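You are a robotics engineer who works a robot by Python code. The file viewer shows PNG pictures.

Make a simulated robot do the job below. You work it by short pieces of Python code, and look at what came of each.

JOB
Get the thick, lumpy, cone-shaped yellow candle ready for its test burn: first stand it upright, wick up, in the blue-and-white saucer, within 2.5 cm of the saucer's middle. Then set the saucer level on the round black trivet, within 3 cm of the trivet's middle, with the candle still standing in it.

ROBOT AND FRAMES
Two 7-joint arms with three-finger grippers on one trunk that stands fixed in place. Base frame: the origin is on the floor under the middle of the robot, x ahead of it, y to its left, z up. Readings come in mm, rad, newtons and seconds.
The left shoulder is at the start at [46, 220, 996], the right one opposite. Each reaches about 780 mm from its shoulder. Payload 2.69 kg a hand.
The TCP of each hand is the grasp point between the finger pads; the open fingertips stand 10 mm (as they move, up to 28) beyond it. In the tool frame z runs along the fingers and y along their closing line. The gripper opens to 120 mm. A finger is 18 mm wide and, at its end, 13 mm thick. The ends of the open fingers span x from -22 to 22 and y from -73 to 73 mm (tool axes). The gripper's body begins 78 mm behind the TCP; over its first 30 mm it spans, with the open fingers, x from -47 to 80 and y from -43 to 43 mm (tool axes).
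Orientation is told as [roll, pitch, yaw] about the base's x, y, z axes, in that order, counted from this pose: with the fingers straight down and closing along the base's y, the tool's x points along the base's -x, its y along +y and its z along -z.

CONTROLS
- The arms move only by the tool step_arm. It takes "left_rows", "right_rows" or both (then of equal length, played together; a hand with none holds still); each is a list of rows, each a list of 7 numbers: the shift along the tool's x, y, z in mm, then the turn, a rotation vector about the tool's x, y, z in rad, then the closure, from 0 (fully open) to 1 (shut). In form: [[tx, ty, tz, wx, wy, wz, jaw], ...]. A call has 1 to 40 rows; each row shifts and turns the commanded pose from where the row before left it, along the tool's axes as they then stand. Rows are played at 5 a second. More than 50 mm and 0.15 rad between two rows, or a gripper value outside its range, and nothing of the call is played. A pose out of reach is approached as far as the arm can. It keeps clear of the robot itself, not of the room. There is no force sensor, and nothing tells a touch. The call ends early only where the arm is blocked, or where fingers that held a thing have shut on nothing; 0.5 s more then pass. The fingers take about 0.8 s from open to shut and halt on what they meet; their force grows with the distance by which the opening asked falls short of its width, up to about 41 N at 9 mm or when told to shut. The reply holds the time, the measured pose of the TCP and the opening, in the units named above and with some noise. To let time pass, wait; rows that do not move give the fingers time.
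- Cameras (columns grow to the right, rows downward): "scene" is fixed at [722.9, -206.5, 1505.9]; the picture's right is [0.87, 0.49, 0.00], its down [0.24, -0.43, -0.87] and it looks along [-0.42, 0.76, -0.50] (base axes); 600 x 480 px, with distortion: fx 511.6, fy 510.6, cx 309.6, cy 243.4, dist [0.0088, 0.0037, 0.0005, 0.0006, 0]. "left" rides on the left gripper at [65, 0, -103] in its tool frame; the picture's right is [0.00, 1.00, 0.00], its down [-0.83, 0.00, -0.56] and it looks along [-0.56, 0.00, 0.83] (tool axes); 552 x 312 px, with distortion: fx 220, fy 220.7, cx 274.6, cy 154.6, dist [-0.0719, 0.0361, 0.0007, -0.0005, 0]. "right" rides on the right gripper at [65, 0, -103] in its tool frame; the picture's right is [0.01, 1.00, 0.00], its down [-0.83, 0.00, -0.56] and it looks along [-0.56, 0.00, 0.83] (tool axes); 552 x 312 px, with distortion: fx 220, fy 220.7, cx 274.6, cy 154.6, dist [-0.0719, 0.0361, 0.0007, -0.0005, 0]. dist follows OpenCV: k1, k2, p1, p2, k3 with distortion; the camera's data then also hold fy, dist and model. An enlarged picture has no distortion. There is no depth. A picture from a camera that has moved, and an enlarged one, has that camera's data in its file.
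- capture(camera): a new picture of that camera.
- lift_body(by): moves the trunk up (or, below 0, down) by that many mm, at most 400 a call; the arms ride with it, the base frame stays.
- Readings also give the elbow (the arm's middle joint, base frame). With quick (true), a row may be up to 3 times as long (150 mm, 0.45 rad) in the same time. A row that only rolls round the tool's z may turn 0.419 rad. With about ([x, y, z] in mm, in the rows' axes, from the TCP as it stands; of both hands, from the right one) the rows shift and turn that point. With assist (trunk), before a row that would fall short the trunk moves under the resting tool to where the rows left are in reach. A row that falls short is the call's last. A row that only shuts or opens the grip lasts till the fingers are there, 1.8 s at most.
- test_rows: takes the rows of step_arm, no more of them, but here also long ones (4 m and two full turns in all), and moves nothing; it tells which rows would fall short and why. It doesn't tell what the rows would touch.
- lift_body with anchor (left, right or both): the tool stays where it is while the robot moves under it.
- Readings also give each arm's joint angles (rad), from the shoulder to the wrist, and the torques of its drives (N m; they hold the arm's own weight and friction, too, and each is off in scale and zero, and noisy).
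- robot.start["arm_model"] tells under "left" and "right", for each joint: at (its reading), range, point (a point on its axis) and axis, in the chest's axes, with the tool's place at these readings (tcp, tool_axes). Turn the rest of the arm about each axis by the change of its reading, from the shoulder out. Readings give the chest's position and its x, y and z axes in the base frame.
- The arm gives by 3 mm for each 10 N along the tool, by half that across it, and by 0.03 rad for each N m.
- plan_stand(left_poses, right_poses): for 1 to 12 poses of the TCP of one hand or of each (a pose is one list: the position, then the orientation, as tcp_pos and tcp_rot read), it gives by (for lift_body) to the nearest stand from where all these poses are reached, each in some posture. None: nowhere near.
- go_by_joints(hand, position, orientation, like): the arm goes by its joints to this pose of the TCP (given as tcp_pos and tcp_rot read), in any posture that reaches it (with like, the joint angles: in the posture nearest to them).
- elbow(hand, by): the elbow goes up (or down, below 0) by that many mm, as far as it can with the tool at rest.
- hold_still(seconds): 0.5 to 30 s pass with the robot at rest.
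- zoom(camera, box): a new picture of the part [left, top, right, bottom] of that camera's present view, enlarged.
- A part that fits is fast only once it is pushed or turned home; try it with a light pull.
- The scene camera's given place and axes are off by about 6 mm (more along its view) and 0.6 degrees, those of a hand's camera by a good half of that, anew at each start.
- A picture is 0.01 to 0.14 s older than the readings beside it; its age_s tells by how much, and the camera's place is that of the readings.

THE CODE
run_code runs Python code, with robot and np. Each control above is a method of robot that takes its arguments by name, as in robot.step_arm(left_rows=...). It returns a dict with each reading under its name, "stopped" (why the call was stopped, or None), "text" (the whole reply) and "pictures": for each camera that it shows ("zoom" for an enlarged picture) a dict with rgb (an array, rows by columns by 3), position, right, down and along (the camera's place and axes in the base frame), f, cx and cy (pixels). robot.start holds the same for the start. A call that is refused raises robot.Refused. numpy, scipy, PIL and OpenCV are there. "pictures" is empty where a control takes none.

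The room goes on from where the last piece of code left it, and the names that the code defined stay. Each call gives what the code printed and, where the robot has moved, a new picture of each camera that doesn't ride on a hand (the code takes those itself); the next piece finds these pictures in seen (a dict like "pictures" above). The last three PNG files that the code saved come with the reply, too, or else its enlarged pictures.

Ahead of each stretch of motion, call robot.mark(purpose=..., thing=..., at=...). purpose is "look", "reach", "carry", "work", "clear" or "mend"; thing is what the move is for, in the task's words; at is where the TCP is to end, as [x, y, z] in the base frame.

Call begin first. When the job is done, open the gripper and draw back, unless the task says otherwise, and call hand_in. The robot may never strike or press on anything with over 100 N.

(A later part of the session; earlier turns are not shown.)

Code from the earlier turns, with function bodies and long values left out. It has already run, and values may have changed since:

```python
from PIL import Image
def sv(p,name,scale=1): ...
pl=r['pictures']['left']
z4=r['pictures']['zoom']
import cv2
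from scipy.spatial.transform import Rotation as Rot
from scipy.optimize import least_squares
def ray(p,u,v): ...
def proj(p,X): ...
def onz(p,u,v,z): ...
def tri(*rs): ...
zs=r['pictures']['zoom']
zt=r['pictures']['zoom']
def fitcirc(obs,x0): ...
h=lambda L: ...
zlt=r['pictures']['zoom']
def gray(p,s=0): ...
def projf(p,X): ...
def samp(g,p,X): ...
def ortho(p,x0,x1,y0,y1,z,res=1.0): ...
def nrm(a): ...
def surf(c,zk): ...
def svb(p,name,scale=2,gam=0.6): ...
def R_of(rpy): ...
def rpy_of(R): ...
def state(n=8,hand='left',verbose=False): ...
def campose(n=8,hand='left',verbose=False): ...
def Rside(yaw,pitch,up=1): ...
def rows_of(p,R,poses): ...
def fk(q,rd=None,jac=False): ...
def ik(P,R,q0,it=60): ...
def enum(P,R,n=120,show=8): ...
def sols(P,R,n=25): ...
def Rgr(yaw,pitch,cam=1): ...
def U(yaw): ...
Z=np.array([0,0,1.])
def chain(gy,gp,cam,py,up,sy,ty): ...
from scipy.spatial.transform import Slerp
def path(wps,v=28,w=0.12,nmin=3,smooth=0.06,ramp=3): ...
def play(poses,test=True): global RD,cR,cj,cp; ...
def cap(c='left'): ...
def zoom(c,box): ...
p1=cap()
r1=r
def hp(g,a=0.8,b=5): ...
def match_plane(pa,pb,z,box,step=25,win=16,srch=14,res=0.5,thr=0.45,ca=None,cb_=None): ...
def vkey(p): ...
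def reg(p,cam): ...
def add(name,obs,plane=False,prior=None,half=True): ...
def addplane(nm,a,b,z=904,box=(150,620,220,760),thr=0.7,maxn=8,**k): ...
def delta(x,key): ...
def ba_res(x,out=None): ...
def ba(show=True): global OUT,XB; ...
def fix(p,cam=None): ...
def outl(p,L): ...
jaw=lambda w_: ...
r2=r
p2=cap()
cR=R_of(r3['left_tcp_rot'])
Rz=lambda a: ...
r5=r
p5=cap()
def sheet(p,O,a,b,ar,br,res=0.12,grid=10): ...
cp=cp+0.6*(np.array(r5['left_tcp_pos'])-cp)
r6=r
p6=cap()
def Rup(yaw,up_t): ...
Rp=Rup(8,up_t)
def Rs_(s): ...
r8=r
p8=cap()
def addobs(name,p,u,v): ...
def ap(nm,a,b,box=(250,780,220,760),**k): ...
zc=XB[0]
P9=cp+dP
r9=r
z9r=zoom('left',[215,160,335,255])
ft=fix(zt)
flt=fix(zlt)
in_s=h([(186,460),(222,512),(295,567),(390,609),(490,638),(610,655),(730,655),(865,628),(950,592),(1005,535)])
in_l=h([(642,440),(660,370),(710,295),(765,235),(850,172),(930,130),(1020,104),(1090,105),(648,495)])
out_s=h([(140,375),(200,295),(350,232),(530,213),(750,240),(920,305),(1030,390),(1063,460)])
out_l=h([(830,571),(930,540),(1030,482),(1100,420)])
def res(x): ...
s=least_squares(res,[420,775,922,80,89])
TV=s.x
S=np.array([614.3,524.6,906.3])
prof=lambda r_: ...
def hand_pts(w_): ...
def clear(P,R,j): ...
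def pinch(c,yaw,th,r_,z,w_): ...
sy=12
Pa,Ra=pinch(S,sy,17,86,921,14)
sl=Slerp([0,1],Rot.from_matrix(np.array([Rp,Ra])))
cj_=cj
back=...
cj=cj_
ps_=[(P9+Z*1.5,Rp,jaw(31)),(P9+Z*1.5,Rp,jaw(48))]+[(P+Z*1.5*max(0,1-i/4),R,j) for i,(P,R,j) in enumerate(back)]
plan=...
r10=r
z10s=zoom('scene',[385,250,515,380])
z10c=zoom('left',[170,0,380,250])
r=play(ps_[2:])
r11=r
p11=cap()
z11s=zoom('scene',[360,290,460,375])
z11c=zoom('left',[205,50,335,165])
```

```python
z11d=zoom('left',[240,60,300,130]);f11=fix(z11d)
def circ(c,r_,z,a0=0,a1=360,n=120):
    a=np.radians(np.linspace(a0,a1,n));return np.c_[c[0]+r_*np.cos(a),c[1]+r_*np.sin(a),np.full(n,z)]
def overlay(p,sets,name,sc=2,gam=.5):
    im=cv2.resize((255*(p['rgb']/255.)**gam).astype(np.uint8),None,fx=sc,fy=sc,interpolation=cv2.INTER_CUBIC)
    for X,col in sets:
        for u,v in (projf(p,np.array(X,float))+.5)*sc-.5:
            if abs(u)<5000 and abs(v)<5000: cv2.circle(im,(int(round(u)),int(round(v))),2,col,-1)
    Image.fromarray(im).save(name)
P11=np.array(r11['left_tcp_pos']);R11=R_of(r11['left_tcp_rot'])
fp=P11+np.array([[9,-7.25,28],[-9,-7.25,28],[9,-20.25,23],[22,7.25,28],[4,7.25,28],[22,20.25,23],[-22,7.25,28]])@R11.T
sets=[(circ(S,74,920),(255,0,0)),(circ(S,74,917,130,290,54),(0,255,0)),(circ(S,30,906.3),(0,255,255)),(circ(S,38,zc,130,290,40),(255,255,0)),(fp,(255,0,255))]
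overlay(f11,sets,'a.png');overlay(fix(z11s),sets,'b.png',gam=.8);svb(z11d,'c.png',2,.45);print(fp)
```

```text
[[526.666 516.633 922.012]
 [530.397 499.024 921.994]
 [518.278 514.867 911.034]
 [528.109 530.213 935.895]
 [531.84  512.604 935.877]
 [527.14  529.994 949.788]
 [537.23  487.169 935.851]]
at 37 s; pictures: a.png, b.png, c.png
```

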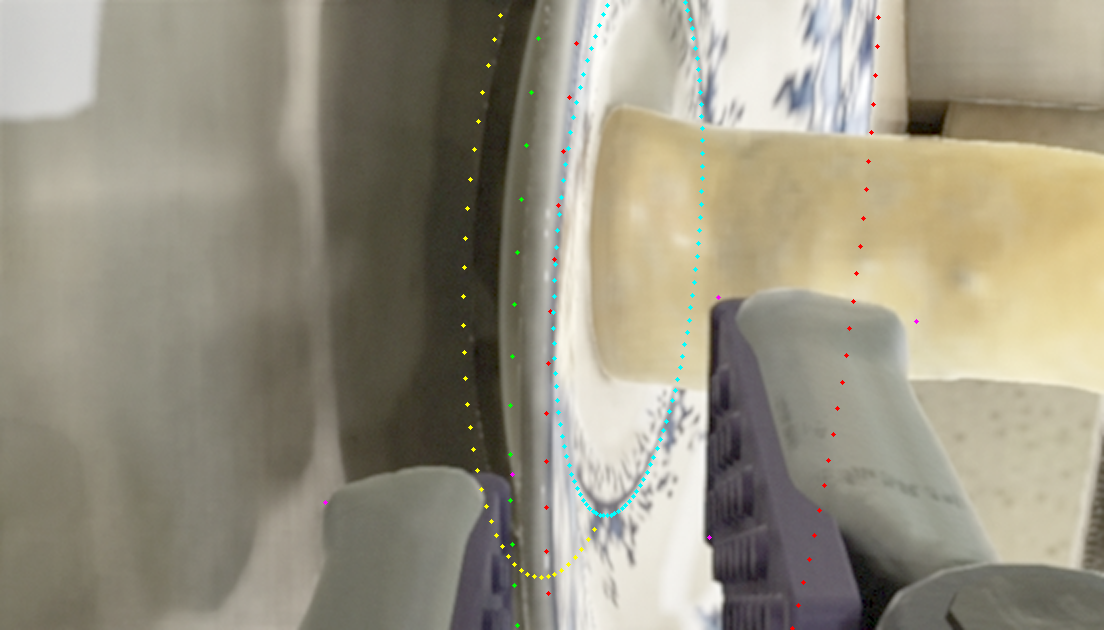

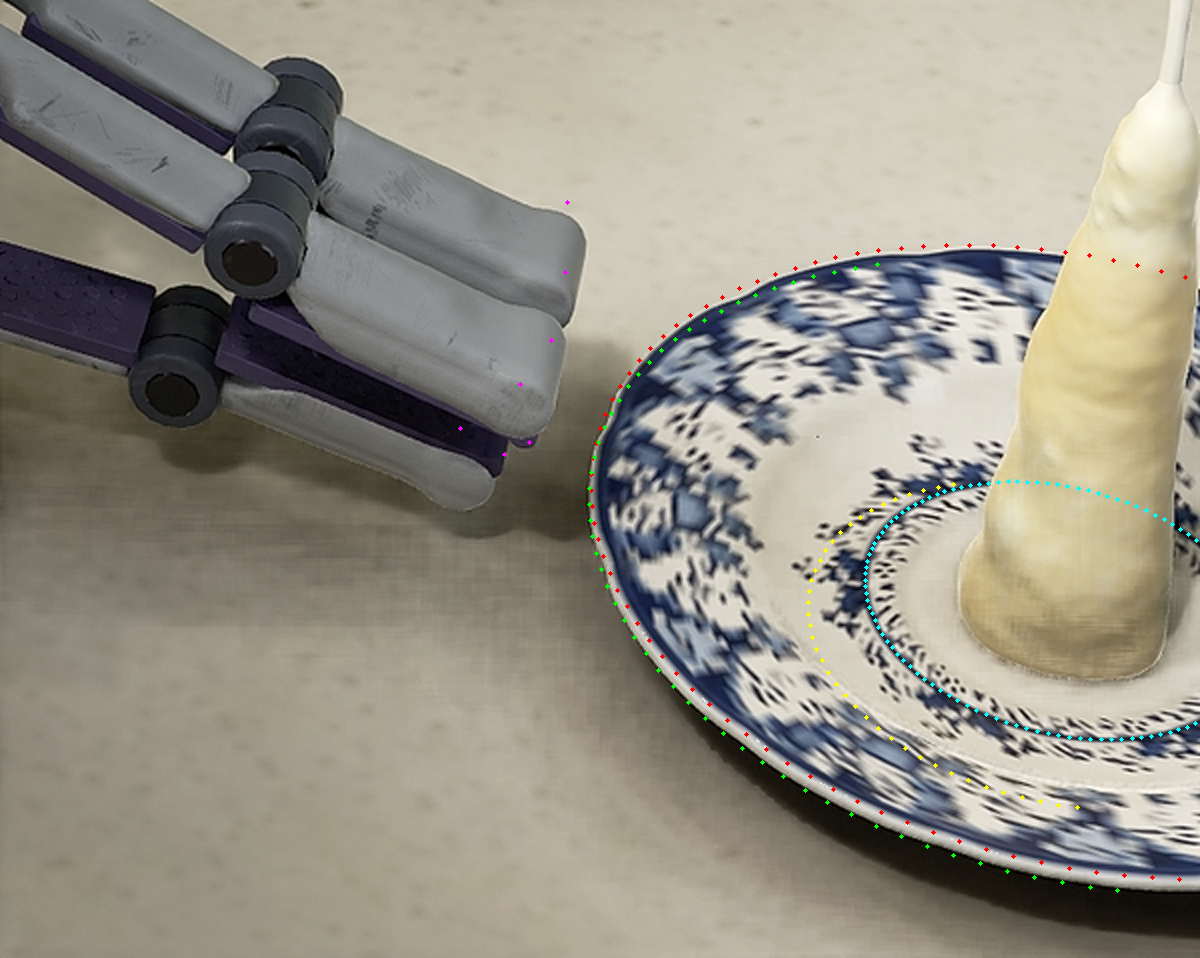

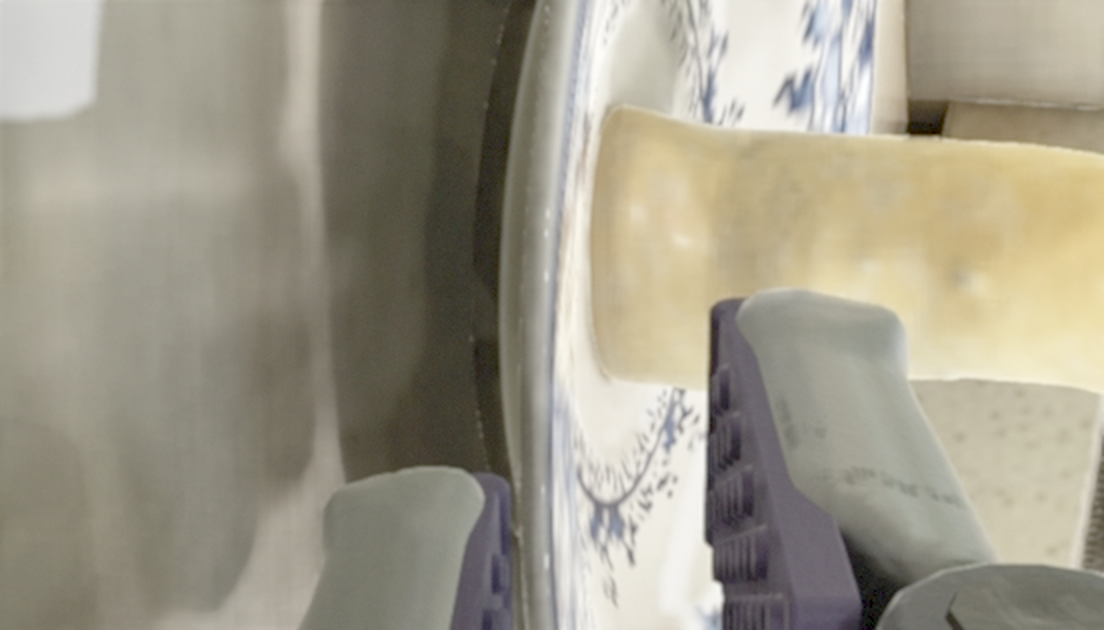

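```python
z11ref=zoom('scene',[385,250,515,380])
cp=cp+np.array([-1,1,1.])
Pi,Ri=pinch(S,sy,16,59,913.2,14.5)
robot.mark(purpose='reach',thing='blue-and-white saucer',at=Pi.tolist())
r=play(path([(*pinch(S,sy,16.3,79,915,14.5),cj,6),(Pi,Ri,cj,5)],ramp=1.5));r12=r
z12d=zoom('left',[240,60,300,130]);z12s=zoom('scene',[360,290,460,375])
P12=np.array(r['left_tcp_pos']);R12=R_of(r['left_tcp_rot'])
fp=P12+np.array([[9,-7.25,28],[-9,-7.25,28],[9,-20.25,23],[22,7.25,28]])@R12.T;print(fp)
sets=[(circ(S,74,920),(255,0,0)),(circ(S,74,917,130,290,54),(0,255,0)),(circ(S,30,906.3),(0,255,255)),(circ(S,38,zc,130,290,40),(255,255,0)),(fp,(255,0,255))]
overlay(fix(z12d),sets,'a.png');overlay(fix(z12s),sets,'b.png',gam=.8)
```

```text
rows 8 stopped None t 39.1 pos [533.3, 506.1, 926.9] err [ 1.083 -1.053 -0.987] rot err [-0.002 -0.004 -0.004] w 14.5
q [2.522, 0.801, -0.185, 1.7, 2.588, -0.709, 1.45] tq [12.28, -8.04, 3.52, -5.18, -0.09, -1.48, 0.0] elbow [163.4, 435.6, 1198.7] chest [-16.2, 0.9, 1076.7]
[[555.911 519.969 912.272]
 [559.589 502.349 912.326]
 [547.742 518.23  901.125]
 [557.111 533.543 926.185]]
at 39 s; pictures: scene, a.png, b.png
```

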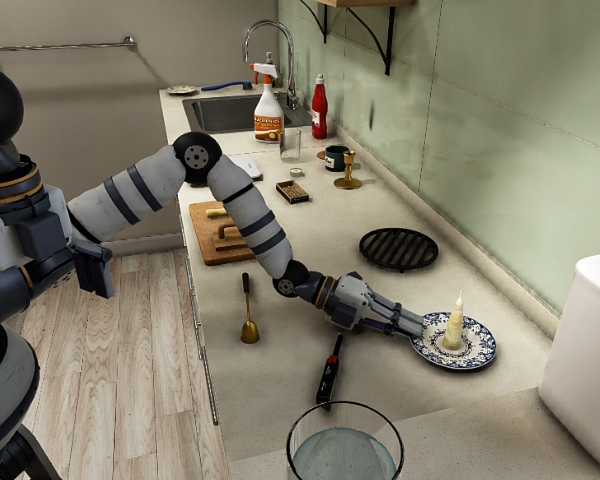

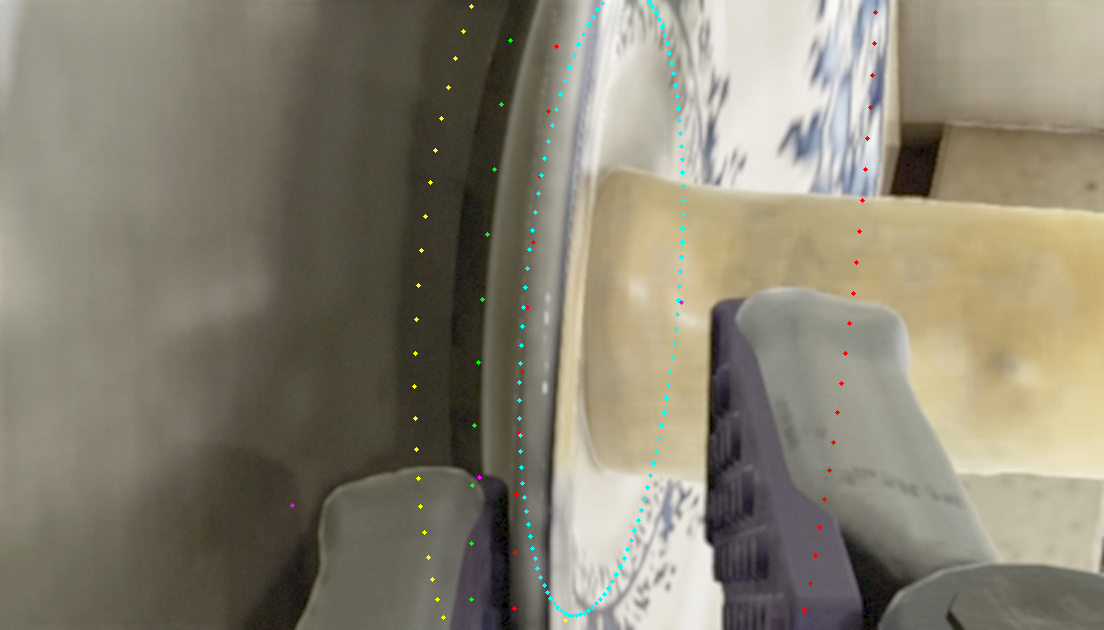

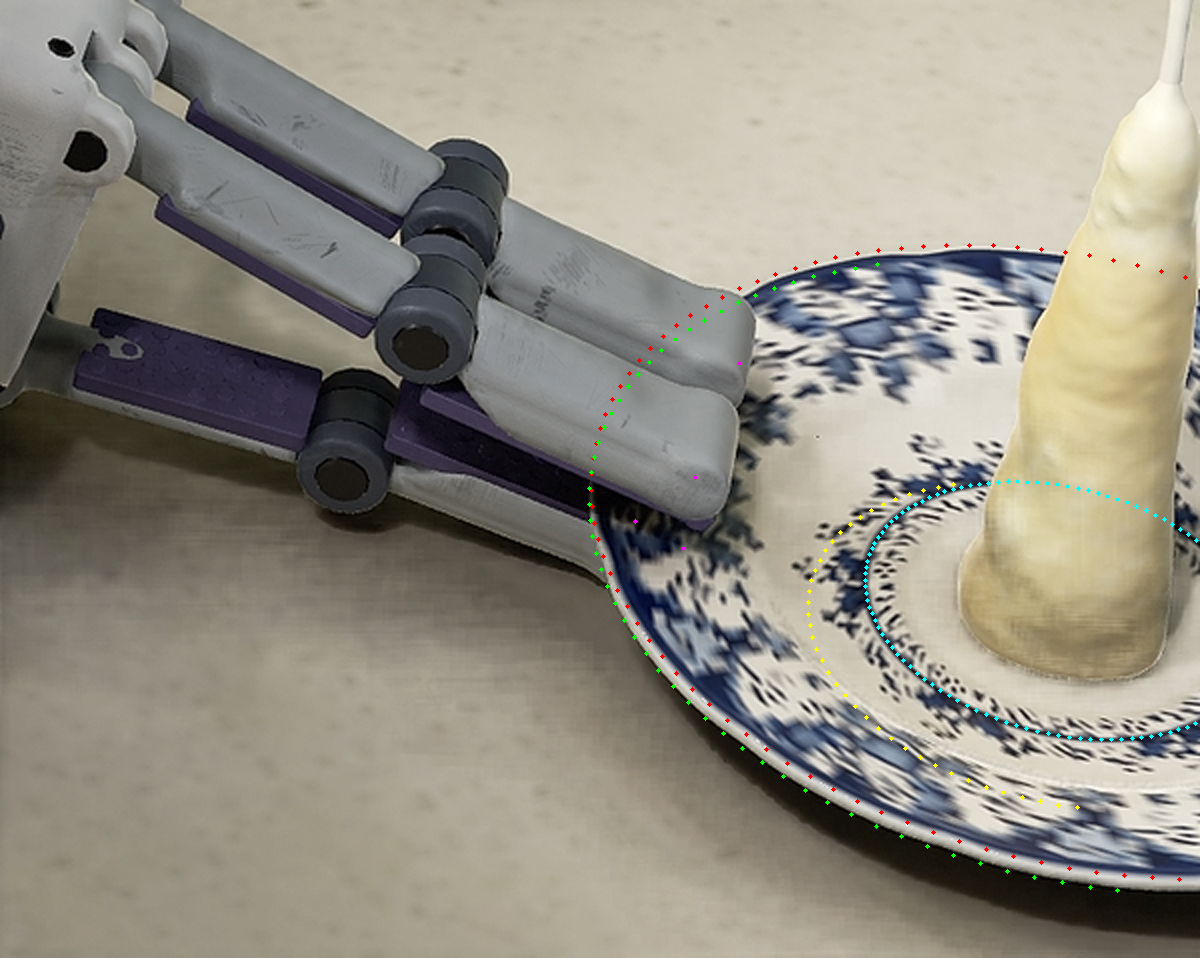

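```python
r=play([(cp,cR,1.0)]);r13=r
z13d=zoom('left',[240,60,300,130]);z13s=zoom('scene',[385,250,515,380]);z13c=zoom('left',[230,0,430,170])
svb(z13d,'a.png',2,.5);overlay(fix(z13s),sets[:3],'b.png',gam=.8);sv(z13c,'c.png',2)
```

```text
rows 1 stopped None t 40.1 pos [533.4, 506.2, 927.0] err [ 1.183 -0.953 -0.887] rot err [-0.002 -0.004 -0.004] w 4.0
q [2.522, 0.801, -0.185, 1.698, 2.588, -0.707, 1.452] tq [12.38, -7.69, 3.58, -5.1, -0.19, -1.7, 0.01] elbow [163.4, 435.6, 1198.7] chest [-16.2, 0.9, 1076.7]
at 40 s; pictures: scene, a.png, b.png, c.png
```

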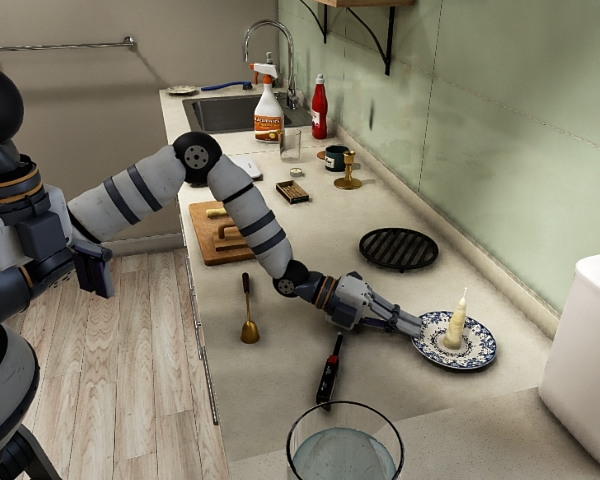

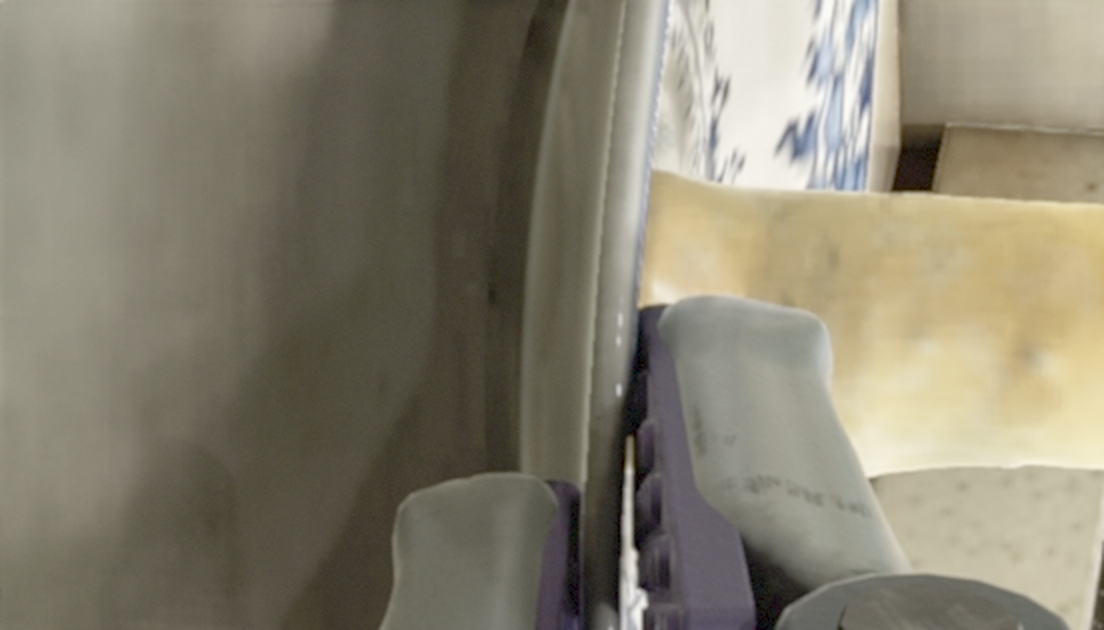

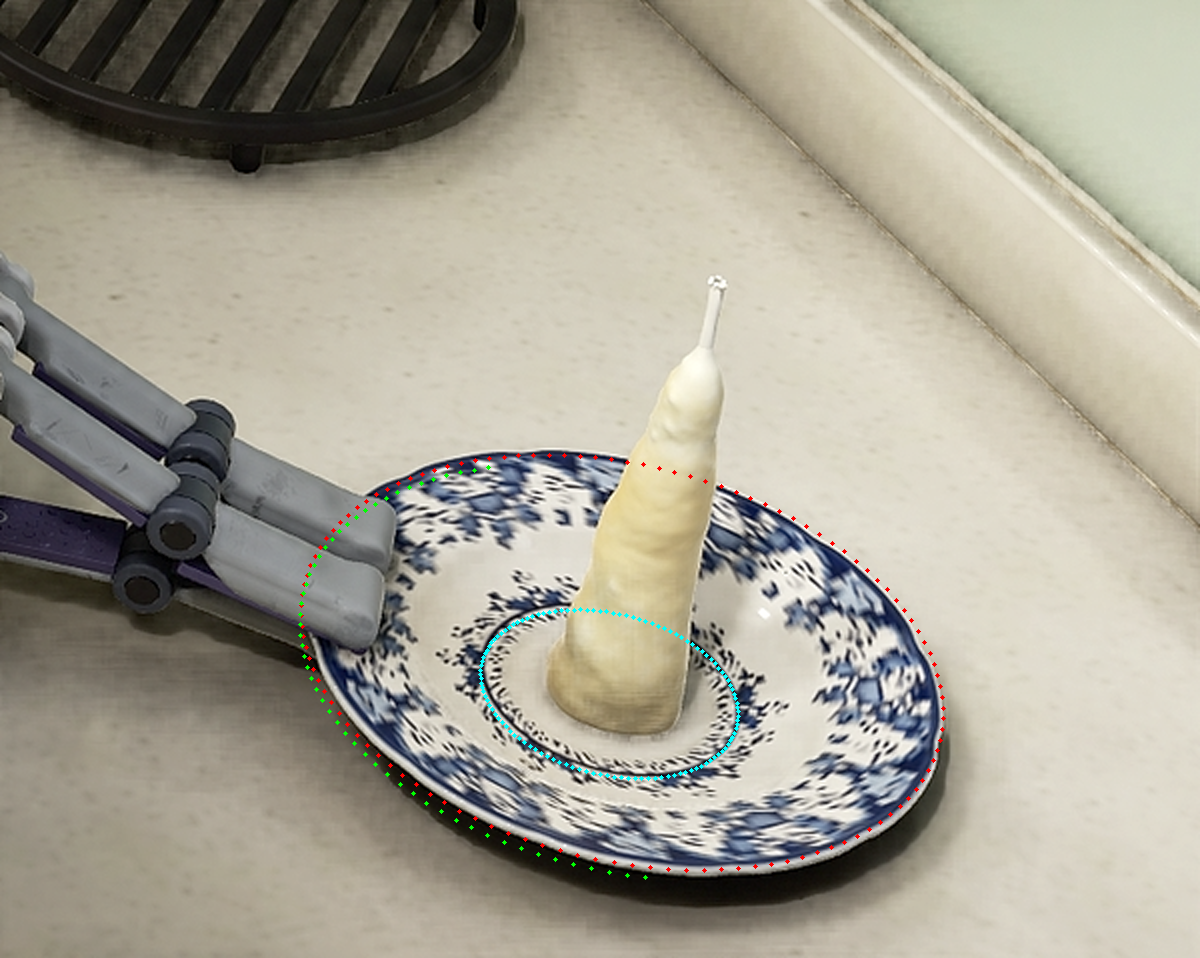

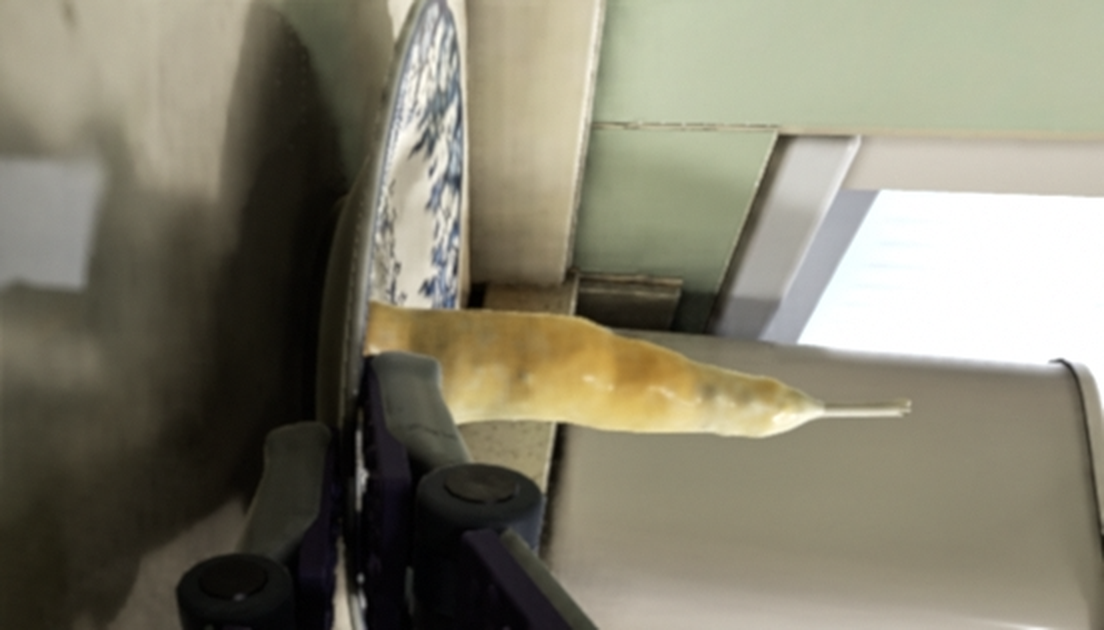

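```python
r_,t_=np.meshgrid(np.r_[np.arange(25,38,.7),np.arange(46,73.5,.7)],np.linspace(0,2*np.pi,400,endpoint=False));r_=r_.ravel();t_=t_.ravel()
LOC=np.c_[r_*np.cos(t_),r_*np.sin(t_),prof(r_)-S[2]];fzs=fix(zs)
def track(p,c0,R0_,sigs=(5,2.5,1.2)):
    p=fix(p);x=np.zeros(8);sc=(fzs['f']/np.linalg.norm(S-fzs['position']))/(p['f']/np.linalg.norm(c0-p['position']))
    for s in sigs:
        ref=samp(gray(zs,s*sc),fzs,S+LOC);g=gray(p,s)
        def res(x):
            X=c0+x[:3]+LOC@(Rot.from_rotvec(x[3:6]/60).as_matrix()@R0_).T
            return samp(g,p,X)*(1+x[6]/10)+x[7]*10-ref
        def jac(x):
            return np.array([(res(x+e*.05)-res(x-e*.05))/.1 for e in np.eye(8)]).T
        so=least_squares(res,x,jac=jac,loss='cauchy',f_scale=12,max_nfev=40);x=so.x
    R=Rot.from_rotvec(x[3:6]/60).as_matrix()@R0_;c=c0+x[:3]
    print('saucer',c.round(1),'normal(deg x,y)',np.degrees(R[:2,2]).round(2),'yaw',np.degrees(np.arctan2(R[1,0],R[0,0])).round(1),'med res',np.median(np.abs(so.fun)).round(1))
    return c,R
track(z11ref,S,np.eye(3));c13,Rs13=track(z13s,S,np.eye(3))
GP=np.array([0,0,20.])
g0=cp+cR@GP
def gpose(g,yaw,th): R=Rside(yaw,th,1);return np.array(g)-R@GP,R
robot.mark(purpose='carry',thing='blue-and-white saucer with the candle',at=pinch(TV,35,14,58,935,4)[0].tolist())
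Pc,Rc=cp.copy(),cR.copy()
r=play(path([(*gpose(g0+Z*9,sy,13),1.0)],v=3,w=.02,ramp=2));r14=r
z14s=zoom('scene',[385,250,515,380]);sv(z14s,'a.png',2);z14c=zoom('left',[230,0,430,170]);sv(z14c,'b.png',2);z14d=zoom('left',[240,60,300,130]);svb(z14d,'c.png',2,.5)
D=cR@Rc.T;print('if rigid',cp+D@(c13-Pc),np.degrees((D@Rs13)[:2,2]));c14,Rs14=track(z14s,cp+D@(c13-Pc),D@Rs13)
```

```text
saucer [614.2 524.7 906.2] normal(deg x,y) [-0.01  0.01] yaw -0.0 med res 5.7
saucer [614.4 524.8 907.8] normal(deg x,y) [2.51 0.52] yaw -0.1 med res 7.6
rows 5 stopped None t 41.6 pos [533.9, 506.1, 935.5] err [ 1.94  -0.998 -0.373] rot err [0.002 0.003 0.002] w 4.0
q [2.524, 0.808, -0.183, 1.712, 2.594, -0.766, 1.431] tq [12.25, -7.5, 4.19, -4.95, -0.32, -2.15, -0.05] elbow [161.1, 430.6, 1198.5] chest [-16.1, 1.0, 1076.7]
if rigid [615.105 524.931 920.186] [-0.427 -0.101]
saucer [614.8 525.9 917.6] normal(deg x,y) [2.21 0.11] yaw 0.2 med res 7.5
at 42 s; pictures: scene, a.png, b.png, c.png
```

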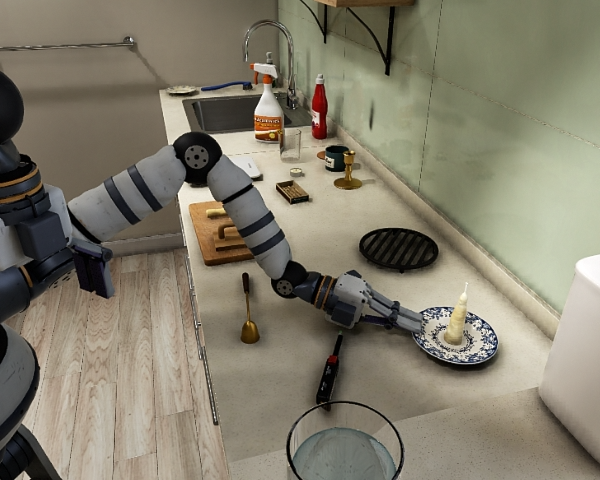

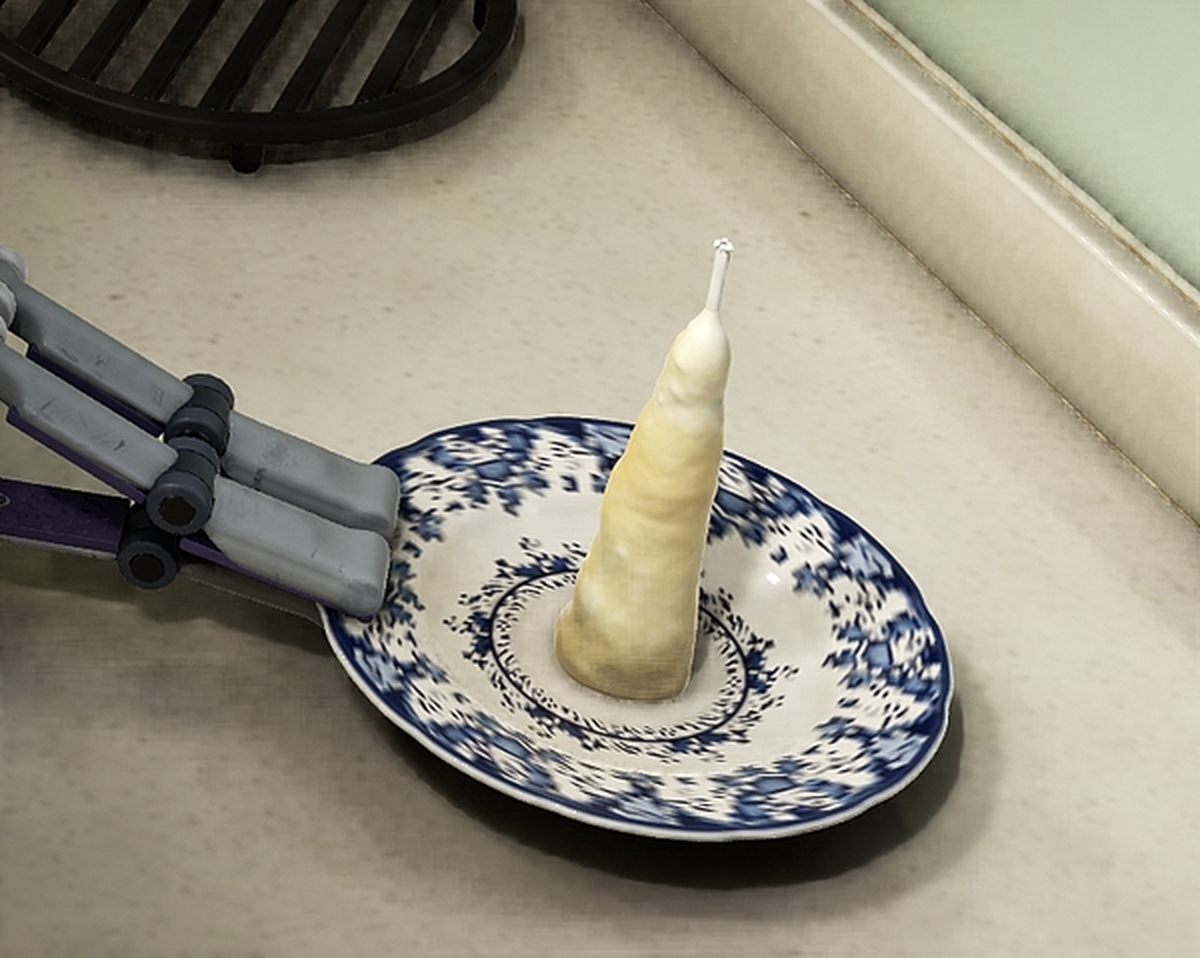

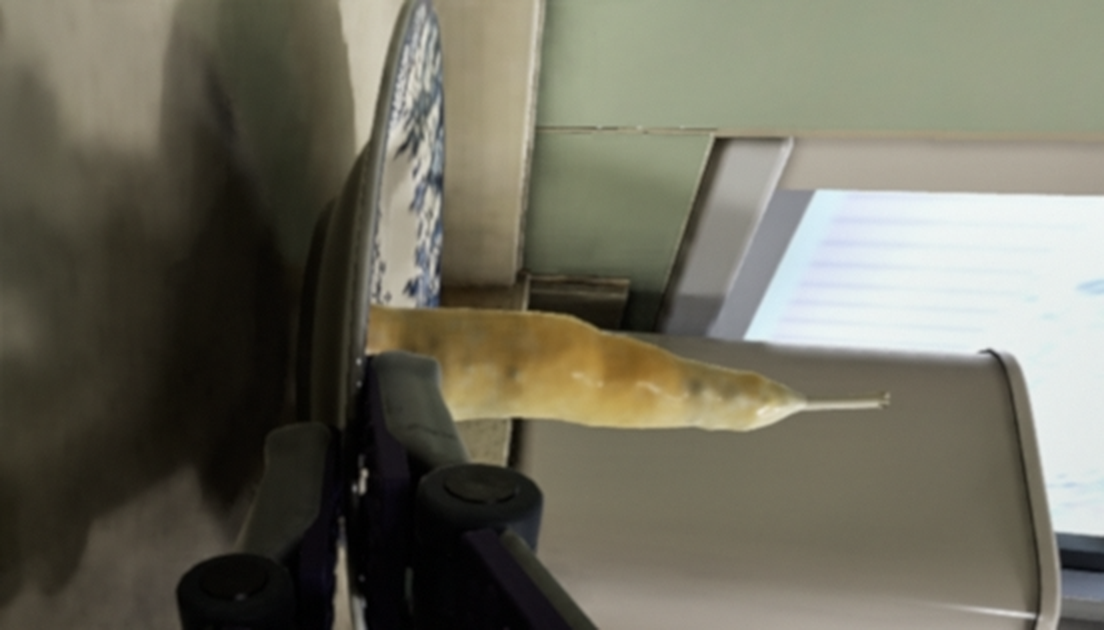

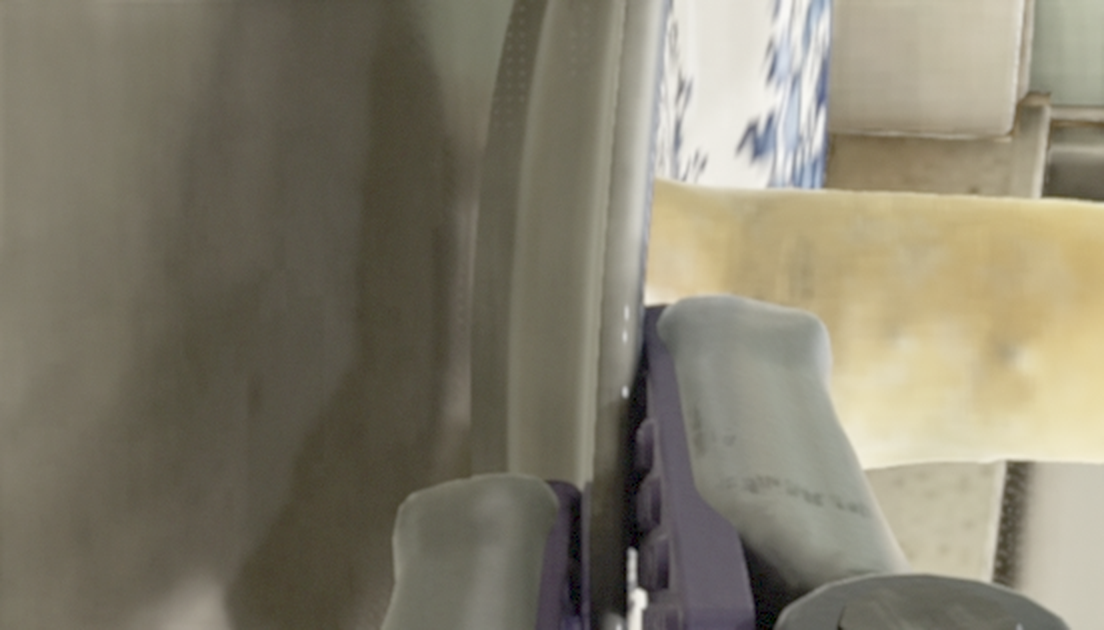

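```python
zz=zoom('left',[240,60,300,130]);print('change',np.abs(gray(zz,2)-gray(z14d,2)).max())
f4_=fix(z4)
print('board corners',onz(f4_,*h([(635,615)])[0],zc),onz(f4_,*h([(235,685)])[0],zc))
print('float plate',onz(f4_,*h([(283,610)])[0],918),onz(f4_,*h([(545,575)])[0],918),'handle feet',onz(f4_,*h([(308,542)])[0],928),onz(f4_,*h([(487,522)])[0],928),'top',onz(f4_,*h([(480,455)])[0],960))
c_t=cR.T@(c14-cp);print(c_t)
def spose(c,yaw,th): R=Rside(yaw,th,1);return np.array(c,float)-R@c_t,R
for ty in (35,42,50):
    wp=[(*spose([606,536,936],13,10.8),1.,7),(*spose([560,598,944],12+(ty-12)*.28,10.8),1.),(*spose([445,754,943],12+(ty-12)*.9,10.8),1.),(*spose([TV[0],TV[1],935],ty,11),1.,12)]
    ps_=path(wp,v=18,w=.05,ramp=4)
    ex=[(*spose([TV[0],TV[1],925],ty,13),1.),(*spose([*(TV[:2]-U(ty)[:2]*35),927],ty,13),.88),(*spose([*(TV[:2]-U(ty)[:2]*60),1030],ty,20),.3)]
    print(ty,len(ps_),robot.test_rows(left_rows=rows_of(cp,cR,ps_+ex))['text'],[(P-R[:,2]*220).round() for P,R,_ in ex])
```

```text
change 4.37492075823485
board corners [197.001 663.415 899.625] [ 72.996 526.967 899.625]
float plate [ 72.319 564.902 918.   ] [158.459 648.016 918.   ] handle feet [ 56.083 606.408 928.   ] [117.829 662.217 928.   ] top [112.711 666.76  960.   ]
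[ 1.179  1.272 86.851]
35 24 every row is in reach [array([178., 613., 993.]), array([149., 593., 995.]), array([ 137.,  584., 1134.])]
42 23 every row is in reach [array([200., 584., 993.]), array([174., 561., 995.]), array([ 164.,  551., 1134.])]
50 23 left hand would fall short: row 15, 16, 17, 18, 19, 20, 21, 22, 23, 24, 25, 26 (row 15: joint 5 at its end (1 is at the shoulder); short by 9.0 mm and 0.035 rad; another posture of the arm reaches the last pose; with assist the robot looks for a place from which the rows are in reach) [array([231., 555., 993.]), array([208., 529., 995.]), array([ 199.,  518., 1134.])]
at 42 s; pictures: scene, 178_zoom.png
```

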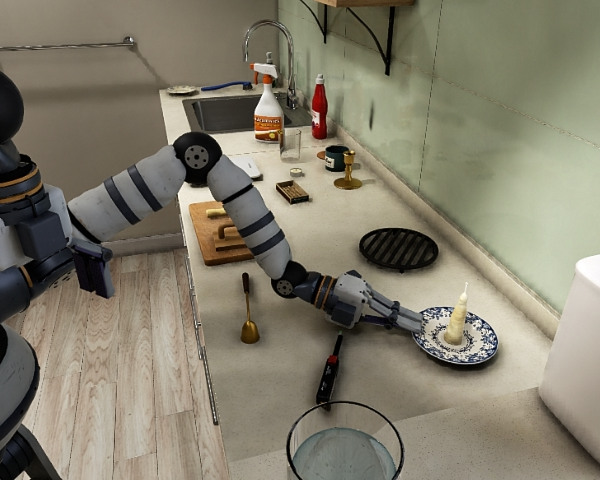

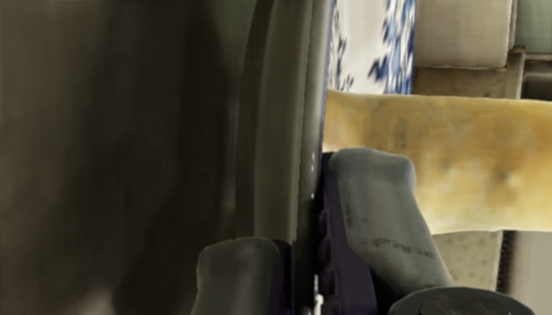

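```python
ty=39
wp=[(*spose([606,536,936],13,10.8),1.,7),(*spose([560,598,944],12+(ty-12)*.28,10.8),1.),(*spose([445,754,943],12+(ty-12)*.9,10.8),1.),(*spose([TV[0],TV[1],935],ty,11),1.,11)]
robot.mark(purpose='carry',thing='blue-and-white saucer with the candle',at=spose([TV[0],TV[1],925],ty,13)[0].tolist())
r=play(path(wp,v=16,w=.05,ramp=4));r15=r
z15s=zoom('scene',[335,175,460,285]);sv(z15s,'a.png',2);z15c=zoom('left',[190,0,430,170]);svb(z15c,'b.png',2,.7);z15d=zoom('left',[240,60,300,130]);svb(z15d,'c.png',2,.5)
c15,Rs15=track(z15s,cp+cR@c_t,Rz(ty-12))
```

```text
rows 25 stopped None t 46.9 pos [356.2, 729.5, 950.7] err [-0.194 -1.27   0.377] rot err [-0.004 -0.002  0.   ] w 4.0
q [2.698, 0.85, -0.841, 1.637, 2.595, -0.913, 1.829] tq [8.67, -12.41, 0.3, -6.46, 0.32, -2.17, 0.01] elbow [110.7, 452.5, 1212.2] chest [-16.4, 1.0, 1076.9]
saucer [420.2 784.5 933.9] normal(deg x,y) [0.18 0.44] yaw 26.9 med res 20.3
at 47 s; pictures: scene, a.png, b.png, c.png
```

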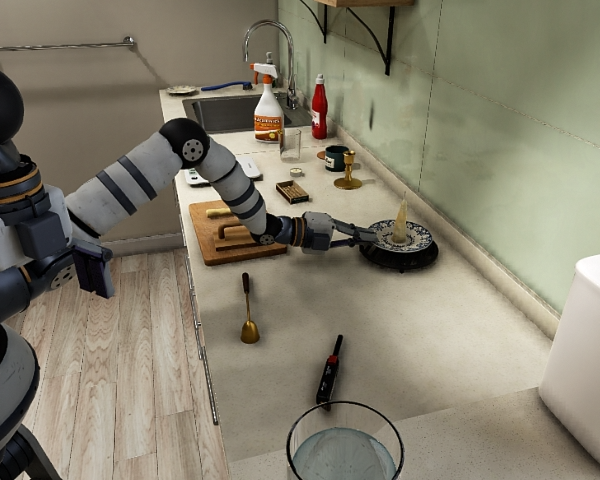

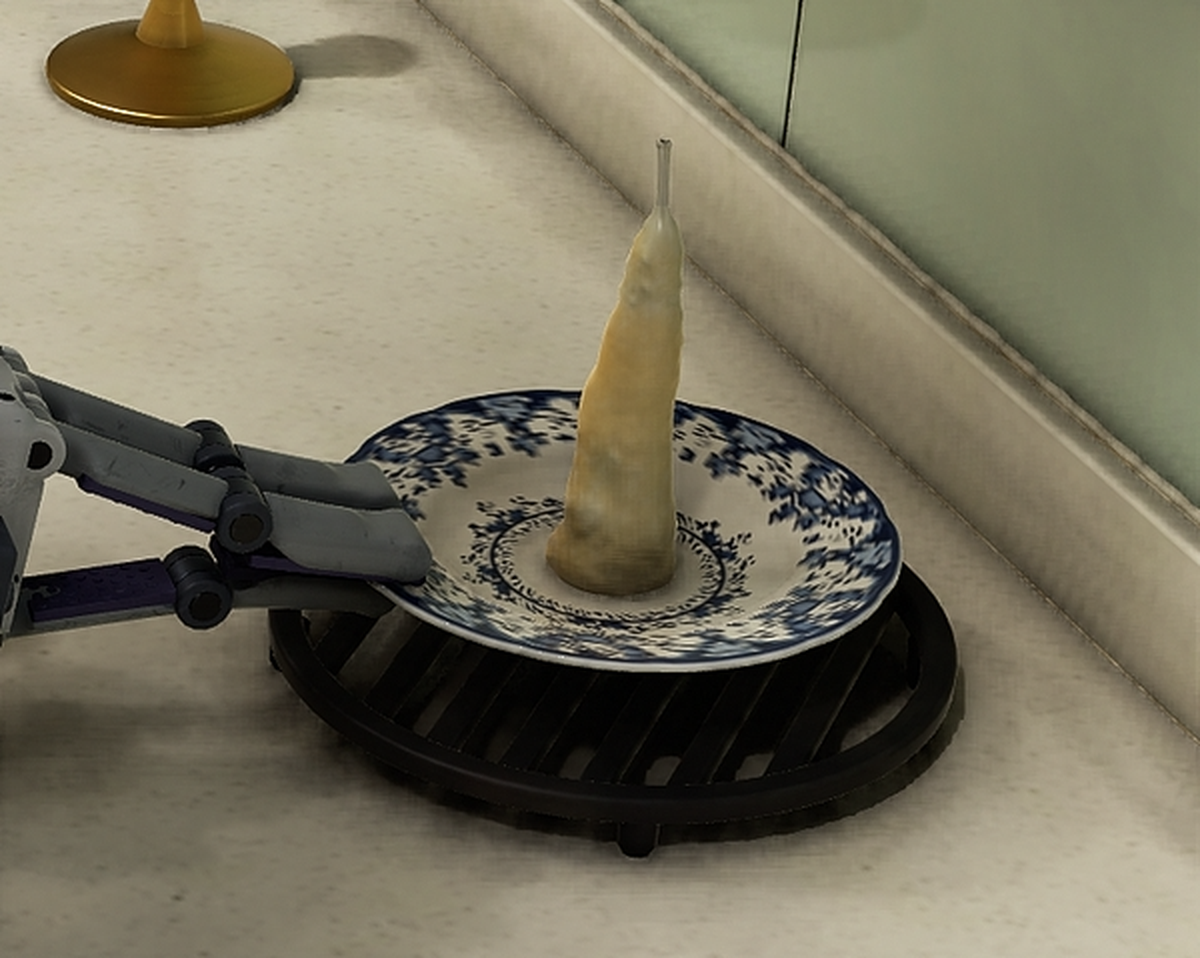

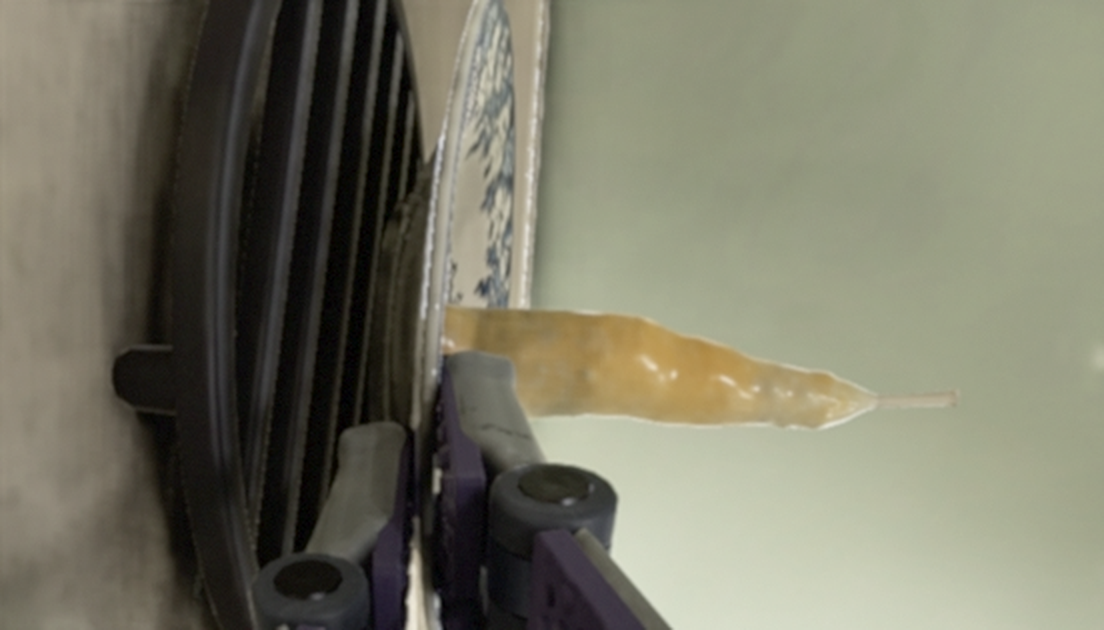

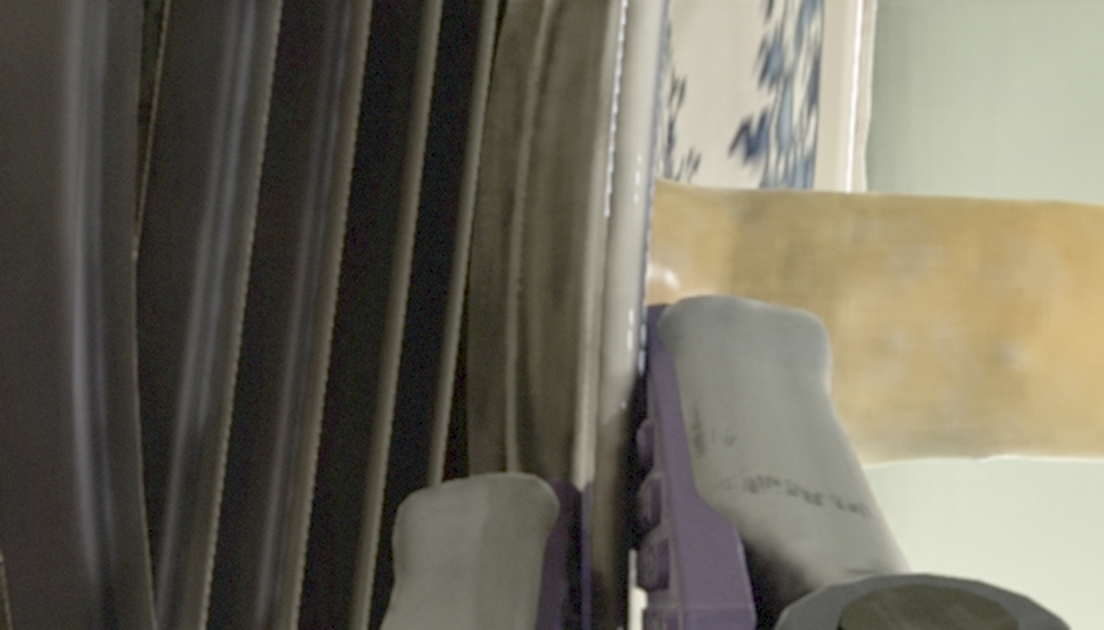

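```python
def toolcam(rr,p):
    f=fix(p);P=np.array(rr['left_tcp_pos']);R=R_of(rr['left_tcp_rot']);return R.T@(f['position']-P),R.T@np.c_[f['right'],f['down'],f['along']]
tc=[toolcam(a,b) for a,b in ((robot.start,pl),(r1,p1),(r2,p2),(r5,p5),(r6,p6),(r8,p8),(r9,z9r),(r10,z10c),(r11,p11),(r12,z12d),(r14,z14d),(r15,z15d))]
tcp_=np.mean([a for a,b in tc],0);tcR=Rot.from_matrix(np.array([b for a,b in tc])).mean().as_matrix();print(tcp_,np.std([a for a,b in tc],0))
def onhand(p,P,R): C=R@tcR;return {**p,'position':P+R@tcp_,'right':C[:,0],'down':C[:,1],'along':C[:,2]}
P15=np.array(r15['left_tcp_pos']);R15=R_of(r15['left_tcp_rot'])
z15e=zoom('left',[185,0,305,200])
fp=P15+np.array([[9,-2,27],[9,-15,23],[22,2,27],[22,15,23]])@R15.T
cs=P15+R15@c_t
sets=[(circ(TV,TV[3],TV[2],n=240),(255,0,0)),(circ(TV,TV[4],TV[2]-7,n=240),(0,255,0)),(fp,(255,0,255)),(circ(cs,74,cs[2]+13.7),(0,255,255))]
overlay(onhand(z15e,P15,R15),sets,'a.png');overlay(onhand(z15d,P15,R15),sets,'b.png')
z15t=zoom('left',[205,110,285,190]);svb(z15t,'c.png',2,.45)
```

```text
[  66.237   -0.364 -106.207] [0.823 0.905 0.775]
at 47 s; pictures: a.png, b.png, c.png
```

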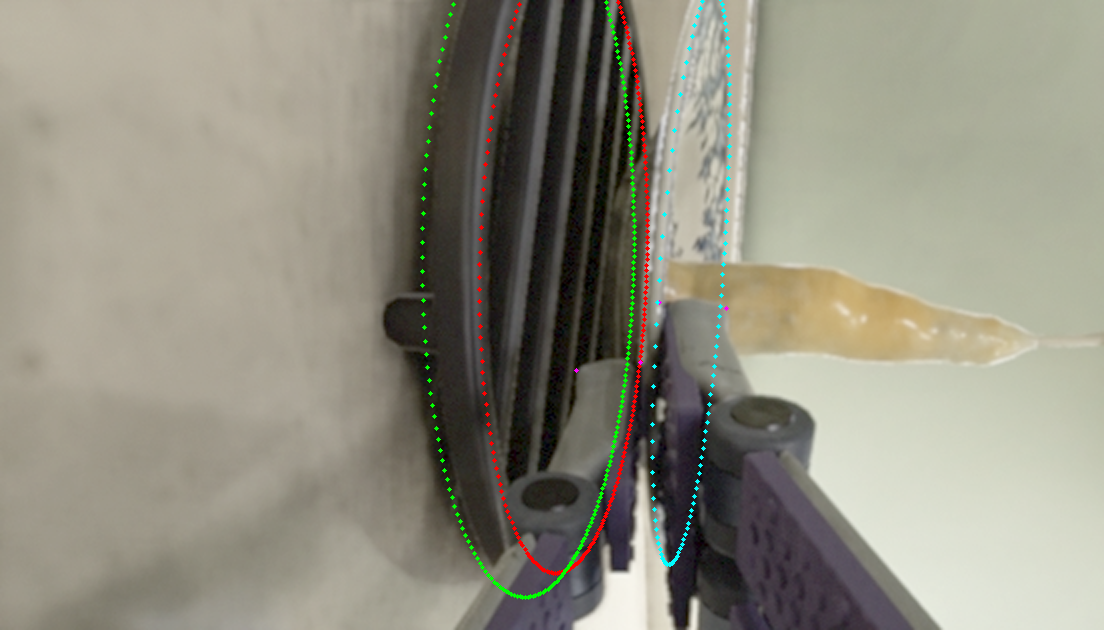

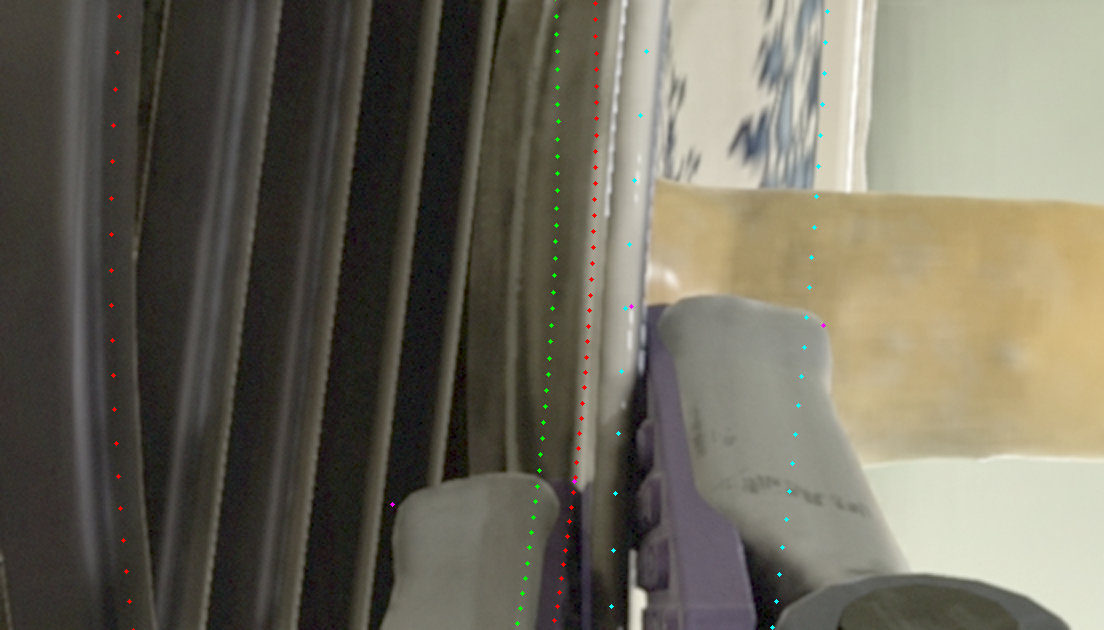

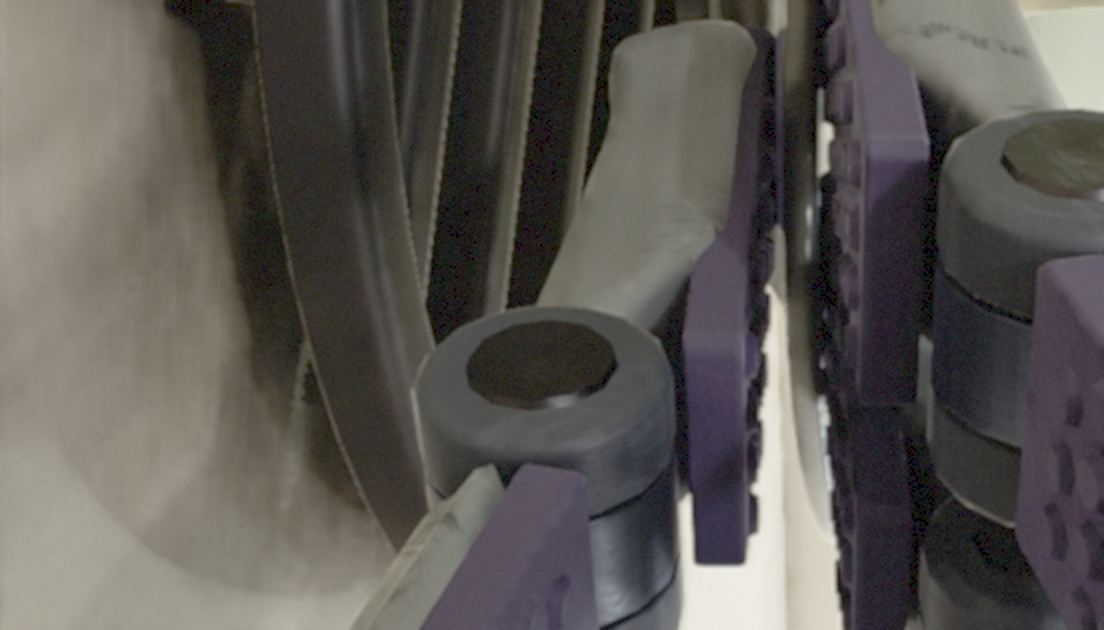

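```python
Pd,Rd=spose([TV[0]+.8,TV[1]+.8,0],ty,13.2);Pd[2]=943.5
robot.mark(purpose='carry',thing='blue-and-white saucer with the candle',at=Pd.tolist())
r=play(path([(Pd,Rd,1.)],v=1.8,w=.02,ramp=2));r16=r
z16s=zoom('scene',[335,175,460,285]);sv(z16s,'a.png',2);z16c=zoom('left',[190,0,430,170]);svb(z16c,'b.png',2,.7);z16d=zoom('left',[240,60,300,130]);svb(z16d,'c.png',2,.5)
print(cp+cR@c_t);c16,Rs16=track(z16s,cp+cR@c_t,Rz(ty-12))
```

```text
rows 6 stopped None t 48.5 pos [357.9, 732.2, 943.9] err [0.2  0.22 0.4 ] rot err [ 0.001 -0.004 -0.001] w 4.0
q [2.688, 0.852, -0.829, 1.616, 2.583, -0.864, 1.84] tq [8.12, -12.12, -0.05, -6.05, 0.26, -1.5, 0.02] elbow [115.8, 453.8, 1209.5] chest [-16.5, 0.8, 1076.9]
[422.896 786.292 924.906]
saucer [422.1 785.7 924.9] normal(deg x,y) [1.37 1.05] yaw 26.9 med res 20.5
at 49 s; pictures: scene, a.png, b.png, c.png
```

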